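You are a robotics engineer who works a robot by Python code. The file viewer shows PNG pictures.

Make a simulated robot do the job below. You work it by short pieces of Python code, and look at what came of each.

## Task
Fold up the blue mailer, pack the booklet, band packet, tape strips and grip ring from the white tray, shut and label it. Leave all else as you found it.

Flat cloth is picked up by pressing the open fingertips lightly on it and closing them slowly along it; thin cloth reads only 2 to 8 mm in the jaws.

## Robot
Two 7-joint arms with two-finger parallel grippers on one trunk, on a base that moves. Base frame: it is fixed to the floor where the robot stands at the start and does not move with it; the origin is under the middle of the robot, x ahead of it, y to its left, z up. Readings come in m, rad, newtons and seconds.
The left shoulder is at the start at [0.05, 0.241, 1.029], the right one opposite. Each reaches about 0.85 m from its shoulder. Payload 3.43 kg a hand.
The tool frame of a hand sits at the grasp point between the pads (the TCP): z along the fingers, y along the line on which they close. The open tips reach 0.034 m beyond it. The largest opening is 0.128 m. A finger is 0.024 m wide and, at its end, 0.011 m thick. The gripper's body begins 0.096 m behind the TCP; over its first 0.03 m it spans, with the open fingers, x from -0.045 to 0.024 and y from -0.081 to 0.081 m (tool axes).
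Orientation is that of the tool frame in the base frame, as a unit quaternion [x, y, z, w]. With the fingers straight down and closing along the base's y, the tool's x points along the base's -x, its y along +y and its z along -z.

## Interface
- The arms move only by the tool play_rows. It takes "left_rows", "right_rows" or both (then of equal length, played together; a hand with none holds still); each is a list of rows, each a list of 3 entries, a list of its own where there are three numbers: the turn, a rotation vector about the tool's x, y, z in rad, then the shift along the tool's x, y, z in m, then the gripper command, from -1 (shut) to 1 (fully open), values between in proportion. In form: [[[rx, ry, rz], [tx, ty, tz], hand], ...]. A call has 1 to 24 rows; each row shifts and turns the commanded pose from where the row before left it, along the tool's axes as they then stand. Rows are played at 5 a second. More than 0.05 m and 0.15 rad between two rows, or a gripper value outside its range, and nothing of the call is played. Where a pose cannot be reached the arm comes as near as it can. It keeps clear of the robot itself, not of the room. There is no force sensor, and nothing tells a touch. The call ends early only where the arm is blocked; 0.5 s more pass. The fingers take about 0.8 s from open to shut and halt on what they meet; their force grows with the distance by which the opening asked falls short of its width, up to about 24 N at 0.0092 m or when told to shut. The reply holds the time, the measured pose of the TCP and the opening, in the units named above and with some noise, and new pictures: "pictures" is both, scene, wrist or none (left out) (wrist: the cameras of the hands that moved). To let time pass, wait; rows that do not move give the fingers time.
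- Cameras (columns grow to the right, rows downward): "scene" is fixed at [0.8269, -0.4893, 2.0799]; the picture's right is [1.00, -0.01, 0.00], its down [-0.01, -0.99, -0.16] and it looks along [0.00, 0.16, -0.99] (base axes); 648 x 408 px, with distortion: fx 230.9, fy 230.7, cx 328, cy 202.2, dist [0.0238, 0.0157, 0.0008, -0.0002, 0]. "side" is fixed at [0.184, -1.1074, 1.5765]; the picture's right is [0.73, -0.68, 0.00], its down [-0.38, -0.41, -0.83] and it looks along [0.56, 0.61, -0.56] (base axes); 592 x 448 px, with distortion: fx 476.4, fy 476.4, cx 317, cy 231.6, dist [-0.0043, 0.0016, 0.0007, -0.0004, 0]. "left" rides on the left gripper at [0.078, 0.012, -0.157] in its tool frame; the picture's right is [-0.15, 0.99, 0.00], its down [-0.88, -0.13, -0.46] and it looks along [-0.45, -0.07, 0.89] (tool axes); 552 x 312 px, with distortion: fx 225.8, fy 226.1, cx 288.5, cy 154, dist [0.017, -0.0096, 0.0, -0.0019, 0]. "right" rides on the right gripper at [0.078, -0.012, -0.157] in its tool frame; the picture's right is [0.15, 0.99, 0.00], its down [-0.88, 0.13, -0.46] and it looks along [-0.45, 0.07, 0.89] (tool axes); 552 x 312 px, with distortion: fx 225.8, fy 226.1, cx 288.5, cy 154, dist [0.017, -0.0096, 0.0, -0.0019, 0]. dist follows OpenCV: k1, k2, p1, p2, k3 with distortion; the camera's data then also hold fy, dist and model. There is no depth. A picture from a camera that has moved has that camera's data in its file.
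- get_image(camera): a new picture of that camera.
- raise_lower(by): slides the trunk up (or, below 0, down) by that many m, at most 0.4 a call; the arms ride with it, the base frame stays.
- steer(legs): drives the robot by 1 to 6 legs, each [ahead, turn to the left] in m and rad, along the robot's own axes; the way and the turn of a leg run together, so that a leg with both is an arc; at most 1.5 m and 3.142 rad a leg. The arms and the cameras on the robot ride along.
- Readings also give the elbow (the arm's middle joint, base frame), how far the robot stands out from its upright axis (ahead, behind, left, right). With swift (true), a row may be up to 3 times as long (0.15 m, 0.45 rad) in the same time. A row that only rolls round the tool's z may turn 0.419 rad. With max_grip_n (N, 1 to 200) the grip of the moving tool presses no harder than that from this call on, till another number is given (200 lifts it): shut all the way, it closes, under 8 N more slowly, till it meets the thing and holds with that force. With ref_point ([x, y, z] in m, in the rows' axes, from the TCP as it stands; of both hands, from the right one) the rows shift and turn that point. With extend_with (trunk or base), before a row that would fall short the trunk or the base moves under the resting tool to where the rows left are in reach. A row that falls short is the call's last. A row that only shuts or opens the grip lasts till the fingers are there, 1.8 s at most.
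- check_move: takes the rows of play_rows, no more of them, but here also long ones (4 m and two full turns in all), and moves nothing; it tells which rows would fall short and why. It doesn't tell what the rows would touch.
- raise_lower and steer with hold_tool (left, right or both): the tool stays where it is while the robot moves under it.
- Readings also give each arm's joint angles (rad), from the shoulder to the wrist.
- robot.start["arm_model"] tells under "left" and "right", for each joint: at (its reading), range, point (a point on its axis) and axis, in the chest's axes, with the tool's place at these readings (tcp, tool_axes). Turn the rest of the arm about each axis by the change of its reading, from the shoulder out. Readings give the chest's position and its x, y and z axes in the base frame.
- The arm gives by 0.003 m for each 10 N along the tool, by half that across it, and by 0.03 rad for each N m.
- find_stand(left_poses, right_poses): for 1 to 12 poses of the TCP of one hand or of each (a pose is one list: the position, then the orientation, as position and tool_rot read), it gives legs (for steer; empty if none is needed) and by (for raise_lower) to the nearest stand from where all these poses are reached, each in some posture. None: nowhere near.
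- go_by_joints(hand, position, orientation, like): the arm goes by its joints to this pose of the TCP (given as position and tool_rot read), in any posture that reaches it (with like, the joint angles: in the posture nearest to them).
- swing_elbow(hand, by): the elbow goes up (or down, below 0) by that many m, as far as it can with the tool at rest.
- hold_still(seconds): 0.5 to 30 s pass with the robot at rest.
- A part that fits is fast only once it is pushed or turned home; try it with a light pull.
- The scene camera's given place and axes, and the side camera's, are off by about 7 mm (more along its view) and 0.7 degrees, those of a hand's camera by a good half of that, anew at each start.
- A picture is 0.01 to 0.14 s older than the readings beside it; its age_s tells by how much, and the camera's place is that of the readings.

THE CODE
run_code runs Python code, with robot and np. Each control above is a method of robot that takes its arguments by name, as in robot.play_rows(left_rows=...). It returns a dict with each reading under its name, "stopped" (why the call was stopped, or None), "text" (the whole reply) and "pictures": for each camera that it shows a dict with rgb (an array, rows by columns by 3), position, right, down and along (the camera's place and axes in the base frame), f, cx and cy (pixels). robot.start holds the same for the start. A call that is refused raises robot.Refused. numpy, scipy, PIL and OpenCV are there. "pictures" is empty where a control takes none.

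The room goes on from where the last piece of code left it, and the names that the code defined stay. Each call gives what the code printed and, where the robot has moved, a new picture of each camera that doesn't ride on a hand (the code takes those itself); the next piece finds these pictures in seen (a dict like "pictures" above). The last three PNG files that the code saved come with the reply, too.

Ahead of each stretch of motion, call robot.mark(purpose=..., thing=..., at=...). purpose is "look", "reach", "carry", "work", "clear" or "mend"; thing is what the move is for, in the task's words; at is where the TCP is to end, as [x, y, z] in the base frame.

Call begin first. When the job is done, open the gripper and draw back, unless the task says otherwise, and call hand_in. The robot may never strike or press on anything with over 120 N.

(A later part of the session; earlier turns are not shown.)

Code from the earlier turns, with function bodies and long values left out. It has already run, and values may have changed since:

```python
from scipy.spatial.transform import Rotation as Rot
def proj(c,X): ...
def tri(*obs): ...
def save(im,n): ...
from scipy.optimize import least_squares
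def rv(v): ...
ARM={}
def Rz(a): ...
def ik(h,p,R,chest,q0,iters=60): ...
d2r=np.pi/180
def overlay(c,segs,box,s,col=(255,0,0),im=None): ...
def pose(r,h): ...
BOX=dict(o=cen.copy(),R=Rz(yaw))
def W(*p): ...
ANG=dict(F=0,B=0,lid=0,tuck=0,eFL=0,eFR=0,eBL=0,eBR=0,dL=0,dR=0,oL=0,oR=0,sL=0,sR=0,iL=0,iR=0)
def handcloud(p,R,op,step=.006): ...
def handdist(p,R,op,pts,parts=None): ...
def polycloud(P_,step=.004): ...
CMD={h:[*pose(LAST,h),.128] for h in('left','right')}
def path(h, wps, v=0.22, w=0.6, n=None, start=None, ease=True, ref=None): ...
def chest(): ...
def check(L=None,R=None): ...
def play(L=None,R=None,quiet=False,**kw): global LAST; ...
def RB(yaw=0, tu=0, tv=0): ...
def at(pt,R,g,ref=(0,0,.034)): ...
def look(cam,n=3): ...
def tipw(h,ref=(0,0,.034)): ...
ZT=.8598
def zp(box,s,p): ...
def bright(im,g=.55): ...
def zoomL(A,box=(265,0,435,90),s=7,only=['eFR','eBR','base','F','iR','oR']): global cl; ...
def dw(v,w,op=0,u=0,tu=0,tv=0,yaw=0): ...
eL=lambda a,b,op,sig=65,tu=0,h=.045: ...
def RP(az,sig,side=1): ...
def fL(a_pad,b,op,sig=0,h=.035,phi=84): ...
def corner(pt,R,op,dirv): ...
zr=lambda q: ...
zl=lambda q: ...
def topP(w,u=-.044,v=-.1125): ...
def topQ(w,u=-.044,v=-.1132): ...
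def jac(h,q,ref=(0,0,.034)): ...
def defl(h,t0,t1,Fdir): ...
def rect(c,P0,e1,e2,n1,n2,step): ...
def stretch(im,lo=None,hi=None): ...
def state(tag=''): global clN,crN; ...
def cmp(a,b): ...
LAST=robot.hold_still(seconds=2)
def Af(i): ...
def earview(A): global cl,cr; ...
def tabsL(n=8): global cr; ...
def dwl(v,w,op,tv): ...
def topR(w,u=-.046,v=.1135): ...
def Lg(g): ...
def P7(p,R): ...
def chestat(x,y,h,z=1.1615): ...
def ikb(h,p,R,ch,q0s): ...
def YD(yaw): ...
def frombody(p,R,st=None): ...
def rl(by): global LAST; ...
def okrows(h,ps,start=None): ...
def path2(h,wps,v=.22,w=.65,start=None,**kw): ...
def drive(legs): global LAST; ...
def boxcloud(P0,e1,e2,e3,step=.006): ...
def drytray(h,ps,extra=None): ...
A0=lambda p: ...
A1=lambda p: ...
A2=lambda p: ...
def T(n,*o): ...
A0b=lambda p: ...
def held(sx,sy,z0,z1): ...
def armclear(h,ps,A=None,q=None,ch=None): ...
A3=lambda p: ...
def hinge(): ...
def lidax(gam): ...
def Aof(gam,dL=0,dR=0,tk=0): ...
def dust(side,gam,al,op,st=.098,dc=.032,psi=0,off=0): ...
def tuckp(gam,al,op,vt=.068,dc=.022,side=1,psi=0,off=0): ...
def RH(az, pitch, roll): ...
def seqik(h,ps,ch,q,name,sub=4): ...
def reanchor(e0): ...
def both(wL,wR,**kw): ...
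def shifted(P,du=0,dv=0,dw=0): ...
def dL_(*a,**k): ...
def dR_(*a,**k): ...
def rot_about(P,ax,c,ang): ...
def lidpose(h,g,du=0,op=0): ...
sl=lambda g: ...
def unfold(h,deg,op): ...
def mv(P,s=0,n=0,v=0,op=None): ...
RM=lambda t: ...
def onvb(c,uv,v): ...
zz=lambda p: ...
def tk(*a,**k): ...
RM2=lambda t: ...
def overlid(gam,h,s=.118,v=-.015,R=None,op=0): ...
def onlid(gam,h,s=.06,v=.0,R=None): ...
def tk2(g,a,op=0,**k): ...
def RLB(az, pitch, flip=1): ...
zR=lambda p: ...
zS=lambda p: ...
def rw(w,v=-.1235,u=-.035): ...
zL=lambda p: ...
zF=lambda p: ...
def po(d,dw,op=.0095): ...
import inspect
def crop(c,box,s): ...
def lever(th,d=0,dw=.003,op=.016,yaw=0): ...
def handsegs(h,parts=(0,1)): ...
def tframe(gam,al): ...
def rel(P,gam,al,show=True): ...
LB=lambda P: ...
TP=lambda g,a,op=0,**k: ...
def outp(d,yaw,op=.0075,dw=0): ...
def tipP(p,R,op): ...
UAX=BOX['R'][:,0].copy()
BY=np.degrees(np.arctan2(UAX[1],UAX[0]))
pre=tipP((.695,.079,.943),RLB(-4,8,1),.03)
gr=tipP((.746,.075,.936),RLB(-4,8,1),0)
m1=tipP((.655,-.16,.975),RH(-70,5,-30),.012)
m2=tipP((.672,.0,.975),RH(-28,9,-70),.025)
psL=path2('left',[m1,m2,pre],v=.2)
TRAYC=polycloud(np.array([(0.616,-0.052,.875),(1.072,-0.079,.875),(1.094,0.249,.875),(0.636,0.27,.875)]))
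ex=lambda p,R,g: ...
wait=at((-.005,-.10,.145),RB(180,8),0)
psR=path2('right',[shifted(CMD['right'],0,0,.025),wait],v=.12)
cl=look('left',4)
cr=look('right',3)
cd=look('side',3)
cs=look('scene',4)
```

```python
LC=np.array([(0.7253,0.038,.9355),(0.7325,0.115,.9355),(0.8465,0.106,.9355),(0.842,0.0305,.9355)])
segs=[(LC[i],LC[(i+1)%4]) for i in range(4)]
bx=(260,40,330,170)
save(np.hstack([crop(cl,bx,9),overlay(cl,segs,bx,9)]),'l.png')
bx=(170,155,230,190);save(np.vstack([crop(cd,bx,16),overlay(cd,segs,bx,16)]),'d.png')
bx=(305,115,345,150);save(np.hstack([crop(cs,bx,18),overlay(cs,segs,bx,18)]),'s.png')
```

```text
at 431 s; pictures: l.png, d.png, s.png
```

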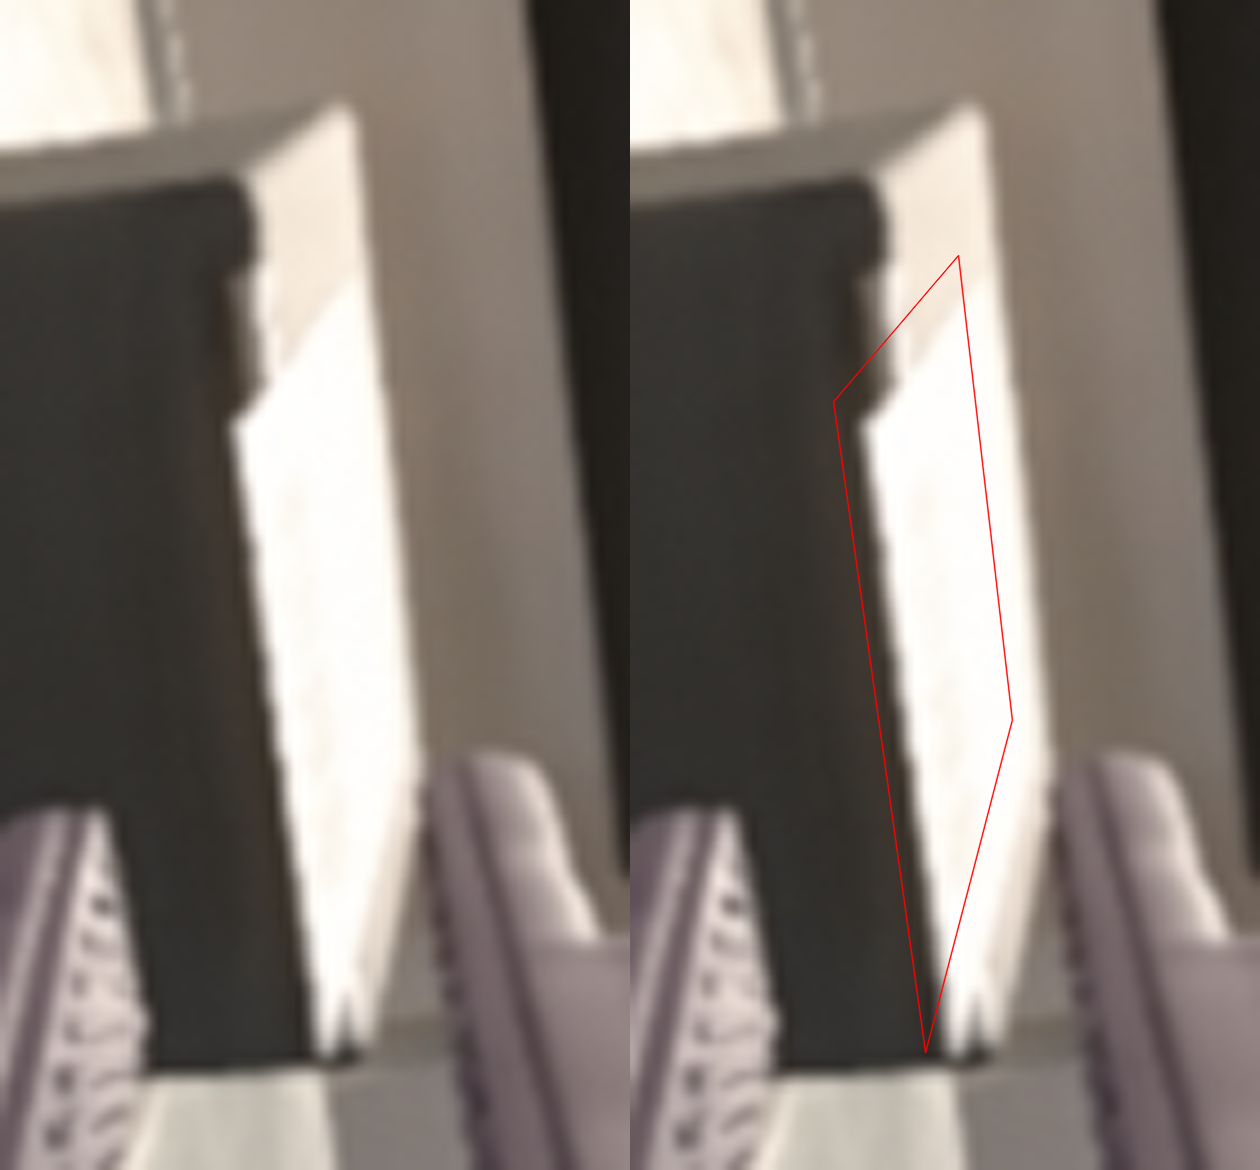

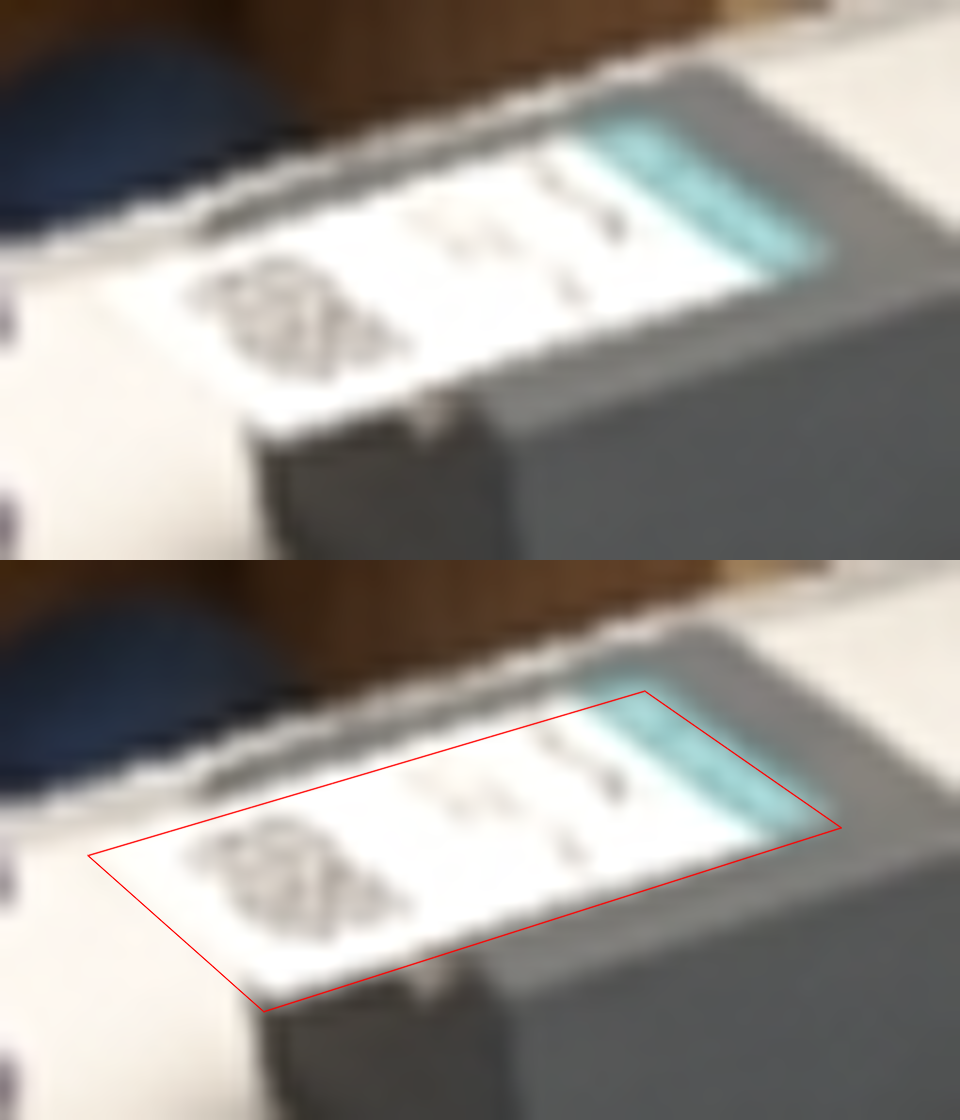

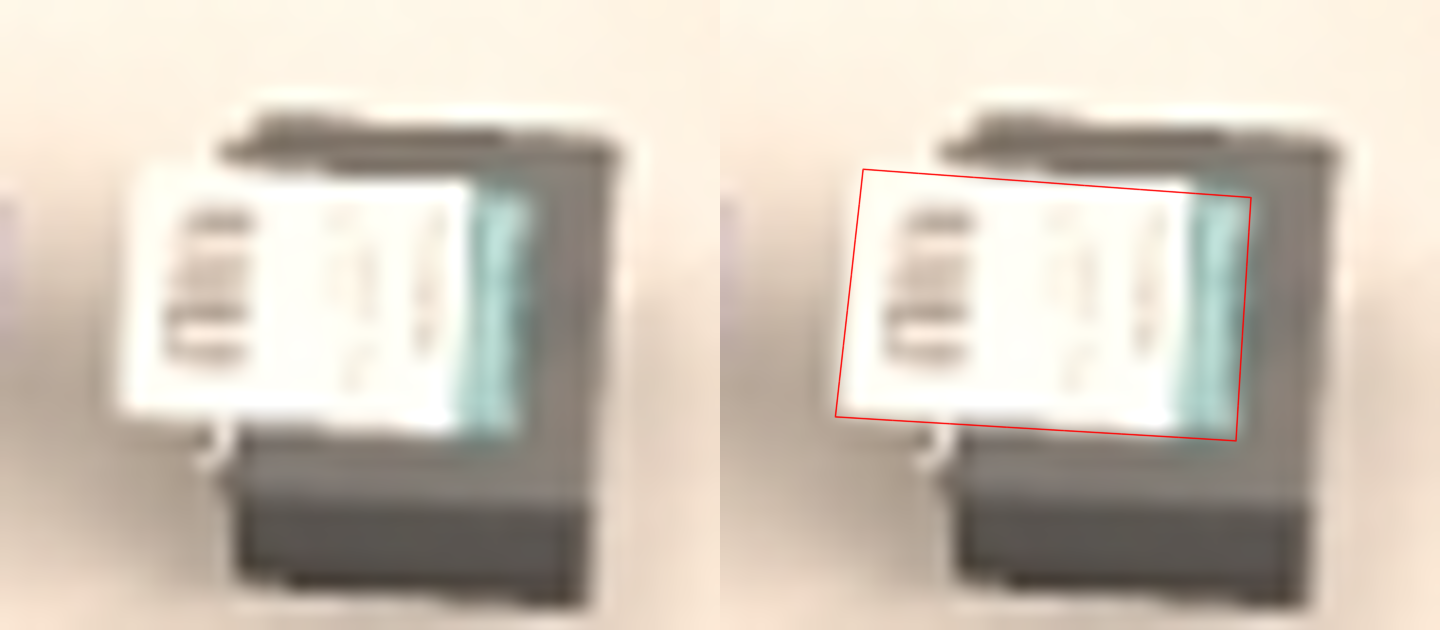

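```python
def labrect(x,w=.076,l=.114):
    R=Rz(x[3]);return np.array([x[:3]+R@np.array(p) for p in ((0,-w/2,0),(0,w/2,0),(l,w/2,0),(l,-w/2,0))])
ob=[(cl,0,zp((260,40),9,(325,1058)),1),(cl,1,zp((260,40),9,(234,425)),1),(cl,2,zp((260,40),9,(357,275)),.7),
(cd,0,zp((170,155),16,(272,443)),1),(cd,1,zp((170,155),16,(100,293)),.7),(cd,2,zp((170,155),16,(640,115)),1),(cd,3,zp((170,155),16,(830,252)),1),
(cs,0,zp((305,115),18,(120,412)),1),(cs,1,zp((305,115),18,(138,168)),1),(cs,2,zp((305,115),18,(530,192)),1),(cs,3,zp((305,115),18,(517,435)),1)]
s=least_squares(lambda x:np.concatenate([(proj(c,labrect(x)[i])[0]-uv)*w for c,i,uv,w in ob]),[.729,.076,.937,-.07],x_scale=[.001,.001,.001,.01]);LAB=s.x
print(LAB,LAB[3]/d2r,np.round(s.fun,1));print(labrect(LAB))
# peel plate / dispenser front
print(tri((cl,zp((260,40),9,(245,178))),(cs,zp((305,115),18,(262,150)))),tri((cl,zp((260,40),9,(245,275))),(cs,zp((305,115),18,(225,155)))))
print('plate right end',tri((cd,zp((170,155),16,(425,425))),(cs,zp((305,115),18,(212,455)))),'disp fr corner',tri((cd,zp((170,155),16,(505,440))),(cs,zp((305,115),18,(240,495)))))
```

```text
[ 0.729   0.0744  0.9388 -0.0731] -4.1896712674177445 [-0.  -0.1  0.4  0.1 -0.5 -0.6 -0.2 -0.4 -0.5 -0.4  0.2  0.3  0.4  0.4 -0.2  0.2  0.1  0.2 -0.2  0.3 -0.5  0.5]
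[[0.7262 0.0365 0.9388]
 [0.7318 0.1123 0.9388]
 [0.8455 0.1039 0.9388]
 [0.8399 0.0281 0.9388]]
(array([0.7683, 0.1263, 0.935 ]), [0.004733517610675044, 0.004733517610675061]) (array([0.7571, 0.1206, 0.9368]), [0.0017956838676771456, 0.0017956838676773264])
plate right end (array([0.7528, 0.0269, 0.9352]), [0.0010202702963519276, 0.0010202702963518129]) disp fr corner (array([0.7613, 0.0149, 0.9339]), [0.000588305833487578, 0.00058830583348768])
at 431 s; pictures: none, as the robot has not moved
```

```python
LAZ=LAB[3]/d2r;ld=np.array([np.cos(LAB[3]),np.sin(LAB[3]),0]);bias=np.array([.0003,-.001,.0009])
tg=LAB[:3]+ld*.017+np.array([0,0,-.0013])-bias
gr=tipP(tg,RLB(LAZ,8,1),.016)
ps=path('left',[tipP(tg-ld*.022+np.array([0,0,.001]),RLB(LAZ,8,1),.022),gr],n=5)
ps+=[[gr[0],gr[1],0]]
drytray('left',ps,ex)
robot.mark(purpose='reach',thing='label',at=list(map(float,gr[0])))
play(L=ps)
p,R=pose(LAST,'left');print('tip',p+R[:,2]*.034)
cl=look('left',4);cd=look('side',4);cs=look('scene',4)
save(crop(cl,(200,20,380,240),5),'l.png');save(np.hstack([crop(cd,(140,145,240,215),9),crop(cs,(290,110,345,160),12.6)]),'d.png')
```

```text
0 [0.67  0.08  0.946] g0.028 ik 0/0.00 mg0.94(j4) disp 28 box 281 hh 447 tray 42 table 23
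 1 [0.681 0.079 0.943] g0.025 ik 0/0.00 mg0.97(j4) disp 18 box 277 hh 445 tray 41 table 21
 2 [0.692 0.078 0.942] g0.021 ik 0/0.00 mg1.00(j4) disp 10 box 274 hh 443 tray 38 table 20
 3 [0.703 0.077 0.942] g0.018 ik 0/0.00 mg1.03(j4) disp 7 box 272 hh 441 tray 27 table 19
 4 [0.712 0.077 0.941] g0.016 ik 0/0.00 mg1.06(j4) disp 5 box 270 hh 440 tray 18 table 19
 5 [0.712 0.077 0.941] g0.000 ik 0/0.00 mg1.06(j4) disp -3 box 270 hh 440 tray 18 table 19
t 433.4
  left uvw [-21.8599 427.4009  84.9   ] err(box,mm) [ 0.2 -0.8  5.8] rot [-0.004 -0.017 -0.005] open 0.0002
  right uvw [  -9.8021 -100.9682  176.6   ] err(box,mm) [-0.1 -1.  -2.1] rot [-0.     0.001  0.005] open 0.0
tip [0.7459 0.0732 0.9431]
at 433 s; pictures: scene, side, l.png, d.png
```

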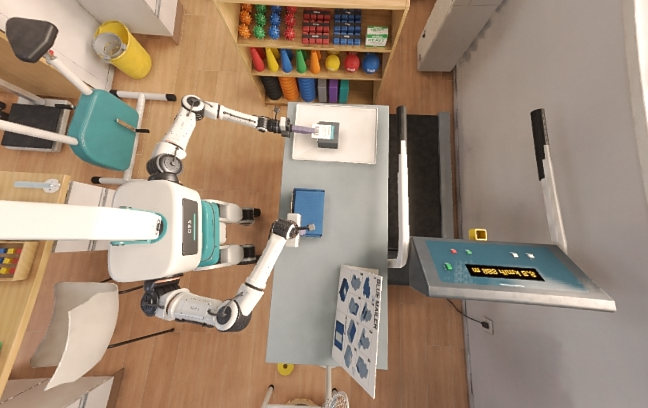

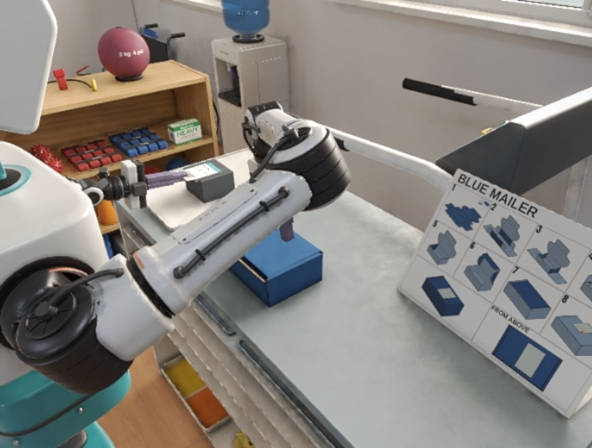

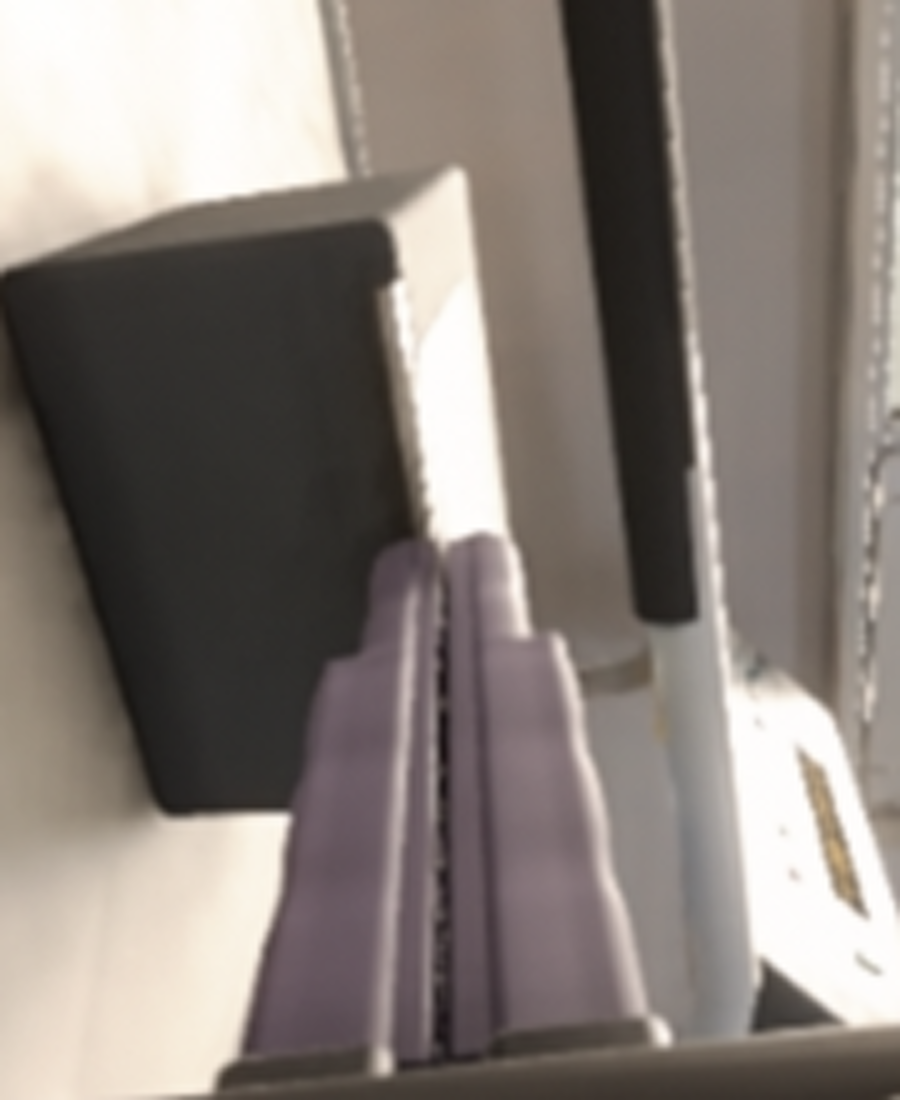

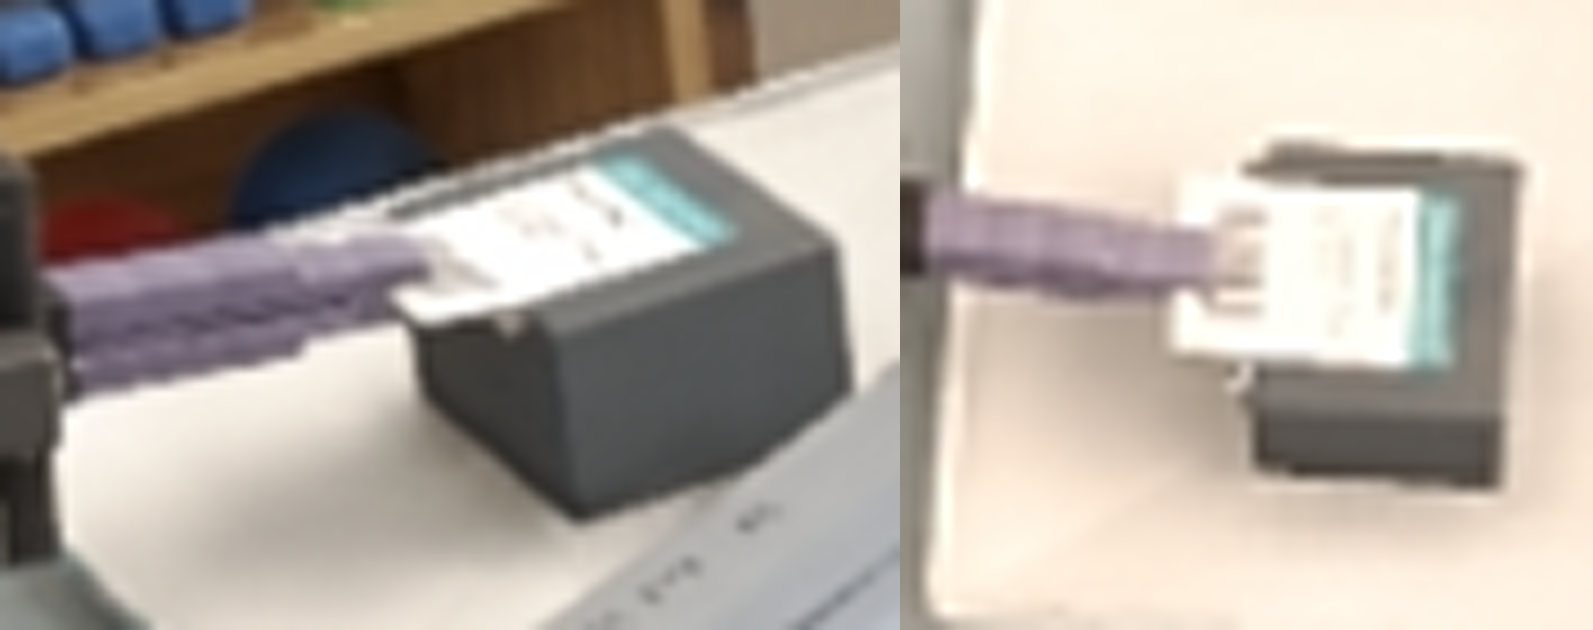

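```python
G0=list(CMD['left'])
l1=[G0[0]+np.array([0,0,.022])-ld*.003,G0[1],0];l2=[G0[0]+np.array([0,0,.055])-ld*.018,G0[1],0]
ps=path('left',[l1,l2],n=5)
robot.mark(purpose='carry',thing='label',at=list(map(float,l2[0])))
play(L=ps)
p,R=pose(LAST,'left');print('tip',p+R[:,2]*.034)
cl=look('left',4);cd=look('side',4);cs=look('scene',4)
save(crop(cl,(160,20,380,240),5),'l.png');save(np.hstack([crop(cd,(130,135,240,215),9),crop(cs,(285,100,345,160),12)]),'d.png')
```

```text
t 434.8
  left uvw [-38.0191 427.9831 133.6   ] err(box,mm) [ 2.1 -0.5 -0.5] rot [-0.004  0.004 -0.006] open 0.0002
  right uvw [  -9.3256 -100.5404  176.3   ] err(box,mm) [ 0.4 -0.5 -2.4] rot [0.002 0.003 0.005] open 0.0
tip [0.7297 0.0746 0.9911]
at 435 s; pictures: scene, side, l.png, d.png
```

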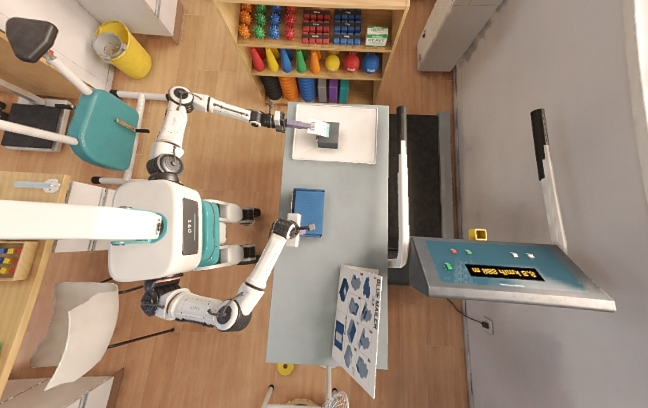

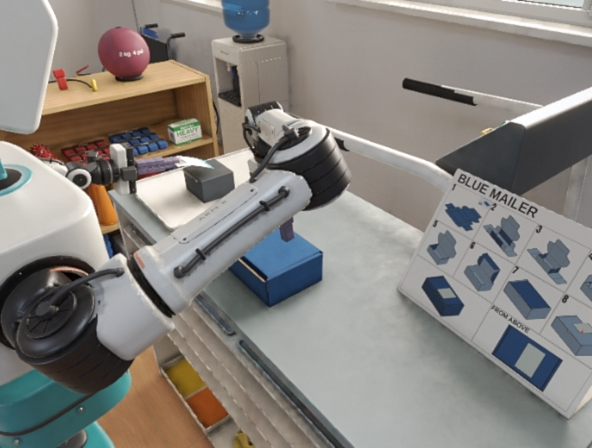

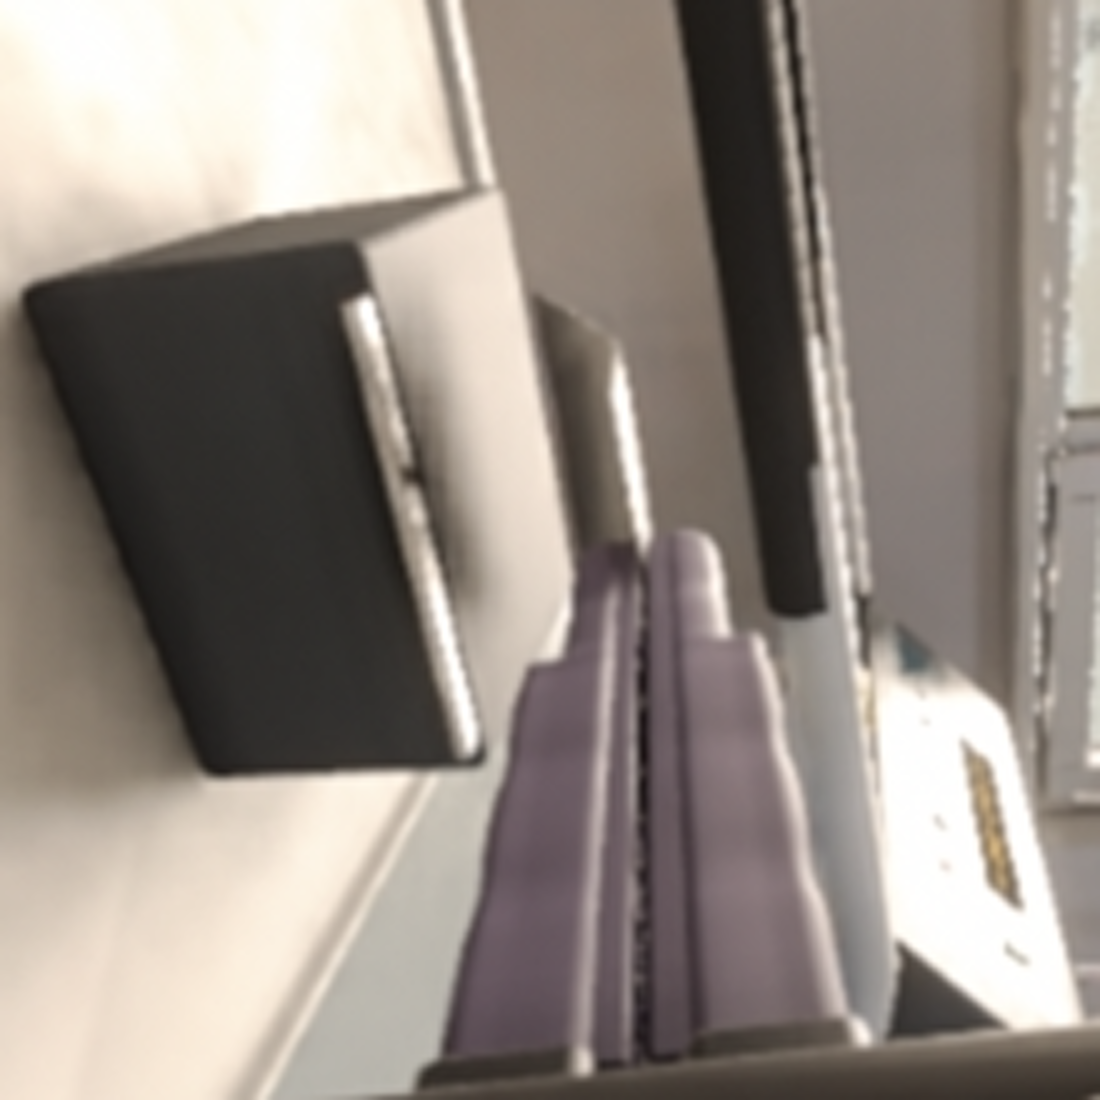

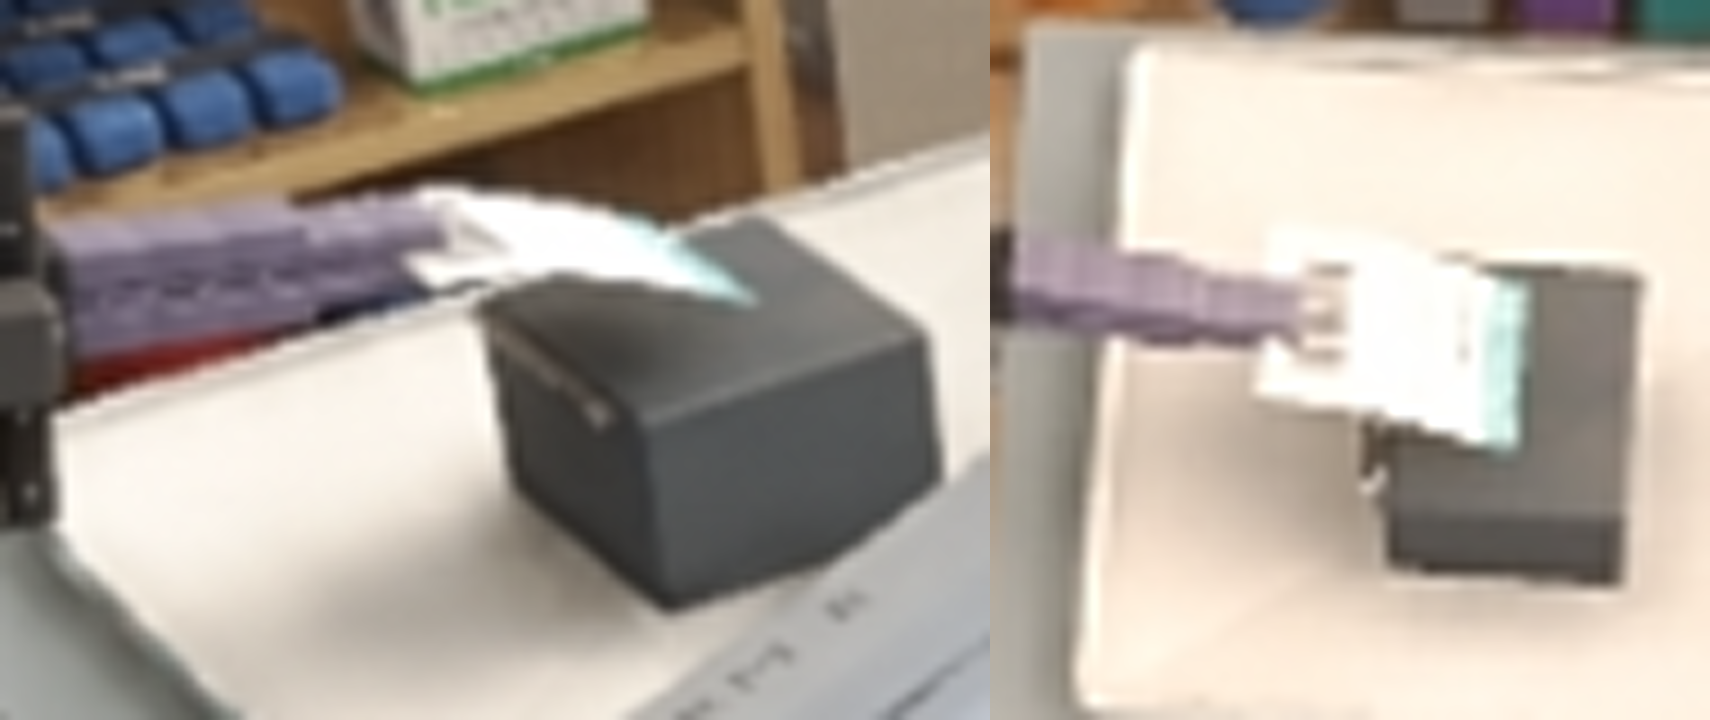

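```python
p,R=pose(LAST,'left');tip=p+R[:,2]*.034
fr=tri((cd,zp((130,135),9,(757,305))),(cs,zp((285,100),12,(527,447))))
fl=tri((cd,zp((130,135),9,(630,213))),(cs,zp((285,100),12,(540,283))),(cl,zp((160,20),5,(535,295))))
nr=tri((cd,zp((130,135),9,(432,285))),(cs,zp((285,100),12,(265,392))))
for n,q in(('fr',fr),('fl',fl),('nr',nr)): print(n,q[0],np.round(q[1],4),'rel tip (along,left,up)',np.round((q[0]-tip)@Rz(LAB[3])*1e3,1))
save(crop(cd,(165,148,225,180),20),'d.png')
```

```text
fr [0.8176 0.0351 0.9513] [0.0003 0.0003] rel tip (along,left,up) [ 90.5 -33.  -39.8]
fl [0.8197 0.1089 0.9571] [0.0037 0.0034 0.0014] rel tip (along,left,up) [ 87.2  40.8 -34. ]
nr [0.709  0.04   0.9924] [0.0008 0.0008] rel tip (along,left,up) [-18.2 -36.    1.4]
at 435 s; pictures: d.png
```

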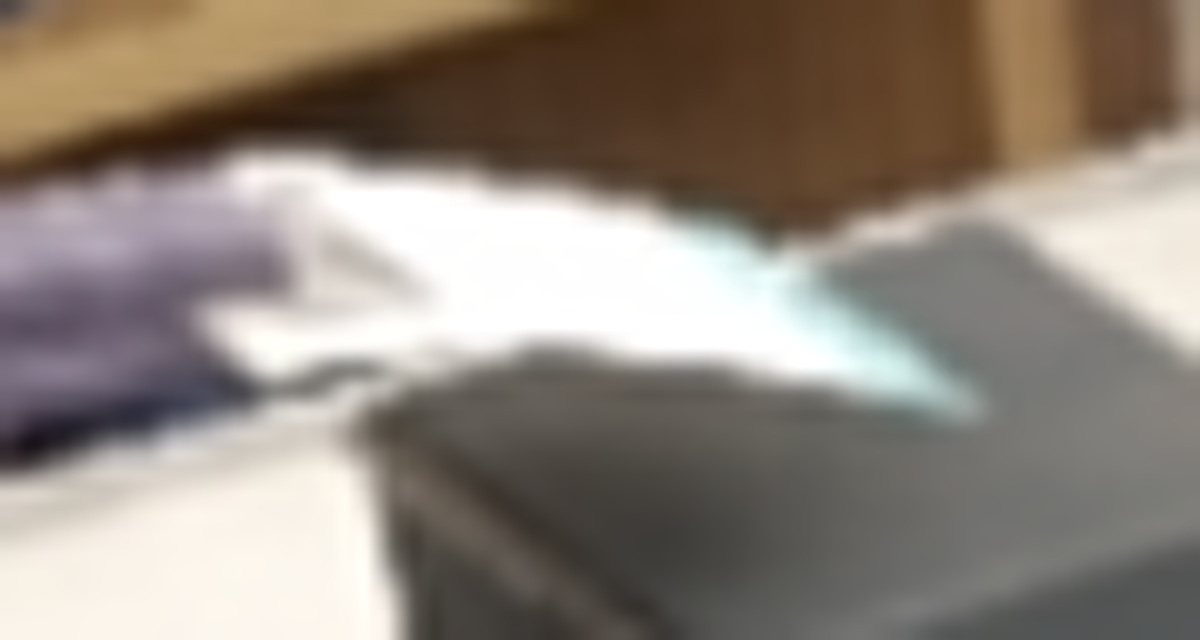

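```python
LW=.0740
RP=RLB(BY,9,1)
hov=tipP(W(-.023,-.0225,LW+.037+.022),RP,0)
G1=list(CMD['left'])
m=[G1[0]+np.array([-.012,-.04,.016]),G1[1],0];m2=tipP(W(-.03,.15,.152),RP,0)
ps=path2('left',[m,m2,hov],v=.19)
drytray('left',ps);print(check(L=ps))
robot.mark(purpose='carry',thing='label',at=list(map(float,hov[0])))
play(L=ps)
print('tip',tipw('left'),LAST['left_elbow'],np.round(LAST['left_joint angles'],2))
cl=look('left',4);cr=look('right',4);cd=look('side',4);cs=look('scene',4)
save(crop(cl,(100,0,400,240),4.5),'l.png');save(crop(cr,(40,0,400,240),4),'r.png');save(np.hstack([crop(cd,(170,190,340,320),6),crop(cs,(260,175,340,253),10)]),'d.png')
```

```text
0 [0.686 0.054 1.008] g0.000 ik 0/0.00 mg0.77(j4) disp 56 box 259 hh 403 
 1 [0.68  0.028 1.013] g0.000 ik 0/0.00 mg0.67(j4) disp 61 box 237 hh 378 
 2 [ 0.675 -0.     1.015] g0.000 ik 0/0.00 mg0.57(j4) disp 70 box 213 hh 351 
 3 [ 0.67  -0.032  1.016] g0.000 ik 0/0.00 mg0.48(j4) disp 90 box 187 hh 322 
 4 [ 0.665 -0.067  1.018] g0.000 ik 0/0.00 mg0.35(j7) disp 112 box 161 hh 290 
 5 [ 0.661 -0.105  1.019] g0.000 ik 0/0.00 mg0.24(j7) disp 141 box 131 hh 257 
 6 [ 0.658 -0.144  1.019] g0.000 ik 0/0.00 mg0.19(j7) disp 174 box 99 hh 224 
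 7 [ 0.655 -0.182  1.02 ] g0.000 ik 0/0.00 mg0.17(j7) disp 208 box 74 hh 193 
 8 [ 0.654 -0.219  1.019] g0.000 ik 0/0.00 mg0.17(j7) disp 242 box 64 hh 162 
 9 [ 0.653 -0.254  1.017] g0.000 ik 0/0.00 mg0.16(j5) disp 274 box 62 hh 136 
10 [ 0.653 -0.287  1.014] g0.000 ik 0/0.00 mg0.13(j5) disp 304 box 60 hh 116 
11 [ 0.652 -0.317  1.009] g0.000 ik 0/0.00 mg0.11(j5) disp 332 box 56 hh 104 
12 [ 0.652 -0.345  1.005] g0.000 ik 0/0.00 mg0.10(j5) disp 356 box 52 hh 82 
13 [ 0.652 -0.371  1.001] g0.000 ik 0/0.00 mg0.08(j7) disp 376 box 47 hh 55 
every row is in reach
t 438.1
  left uvw [-58.6353 -22.6177 140.    ] err(box,mm) [-2.1 -0.1  1.7] rot [-0.007  0.006 -0.002] open 0.0002
  right uvw [  -9.337  -100.3407  176.4   ] err(box,mm) [ 0.4 -0.3 -2.3] rot [-0.     0.001  0.003] open 0.0
tip [-25.086  -22.7168 134.4833] [0.431, -0.0602, 1.0874] [ 1.12  0.47 -1.81  2.16  2.73  1.6  -3.01]
at 438 s; pictures: scene, side, l.png, r.png, d.png
```

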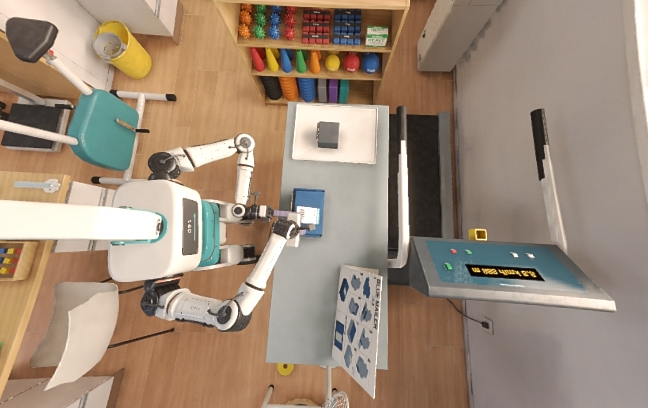

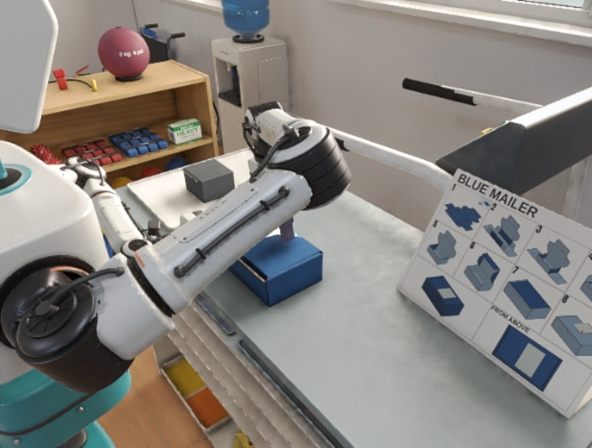

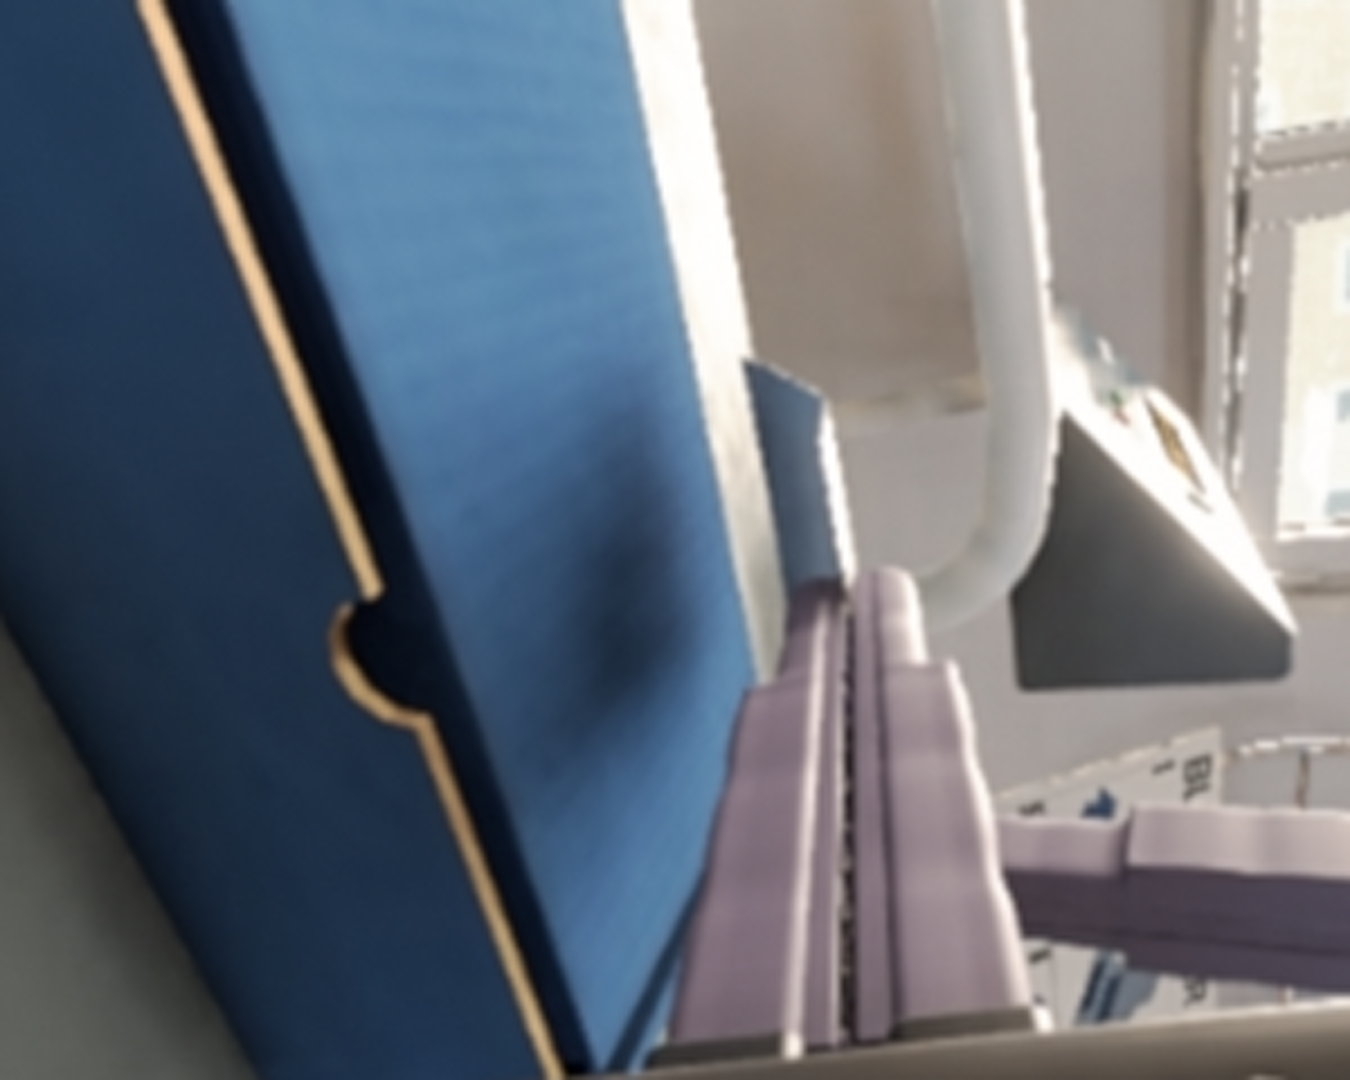

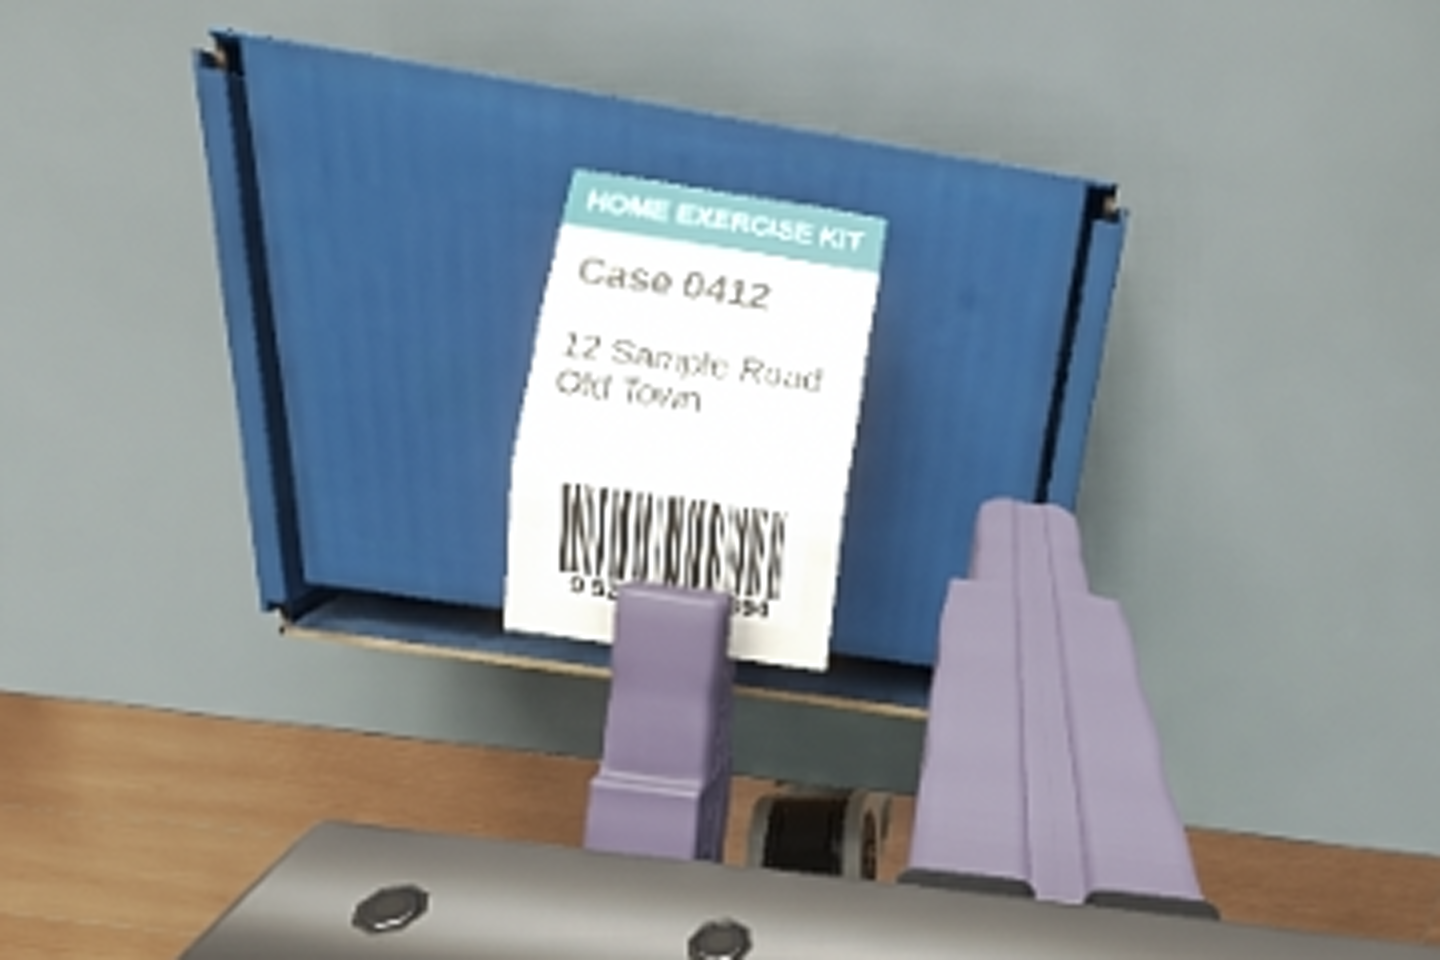

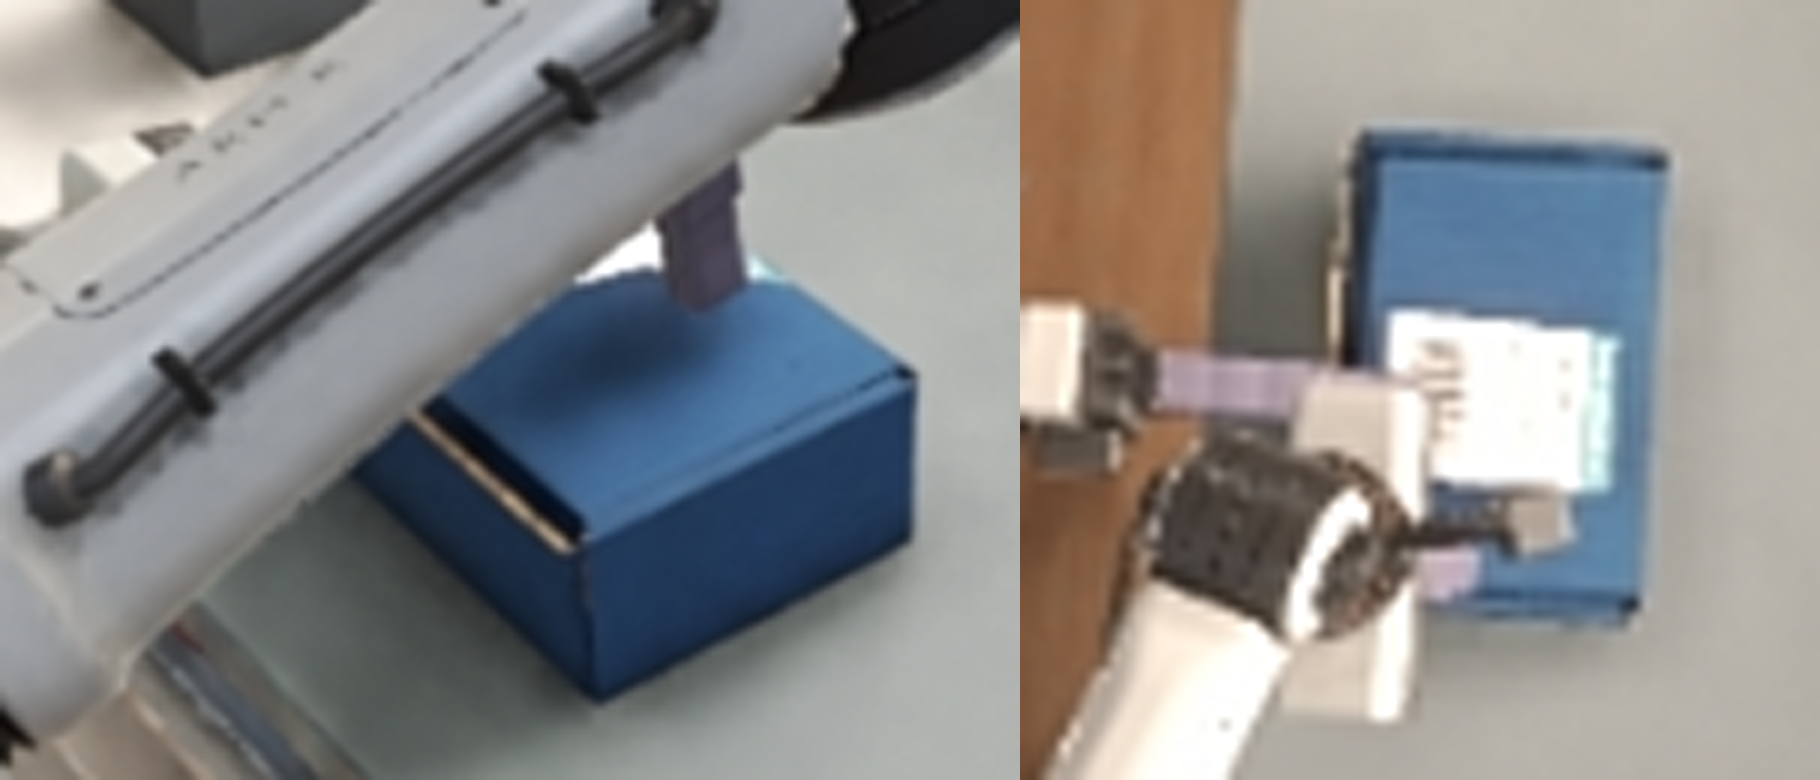

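```python
cd8=look('side',10)
save(crop(cd8,(410,255,592,405),8),'card.png')
save(np.vstack([np.hstack([crop(cr,(85,0,125,30),12),crop(cr,(295,35,335,65),12),crop(cr,(95,135,135,165),12)]),np.hstack([crop(cr,(165,28,205,58),12),crop(cr,(240,40,280,70),12),crop(cr,(150,140,190,170),12)]),np.hstack([crop(cr,(228,150,268,180),12),crop(cl,(250,65,290,95),12),crop(cr,(150,100,190,130),12)])]),'r.png')
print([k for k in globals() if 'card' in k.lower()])
```

```text
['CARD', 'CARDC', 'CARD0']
at 438 s; pictures: card.png, r.png
```

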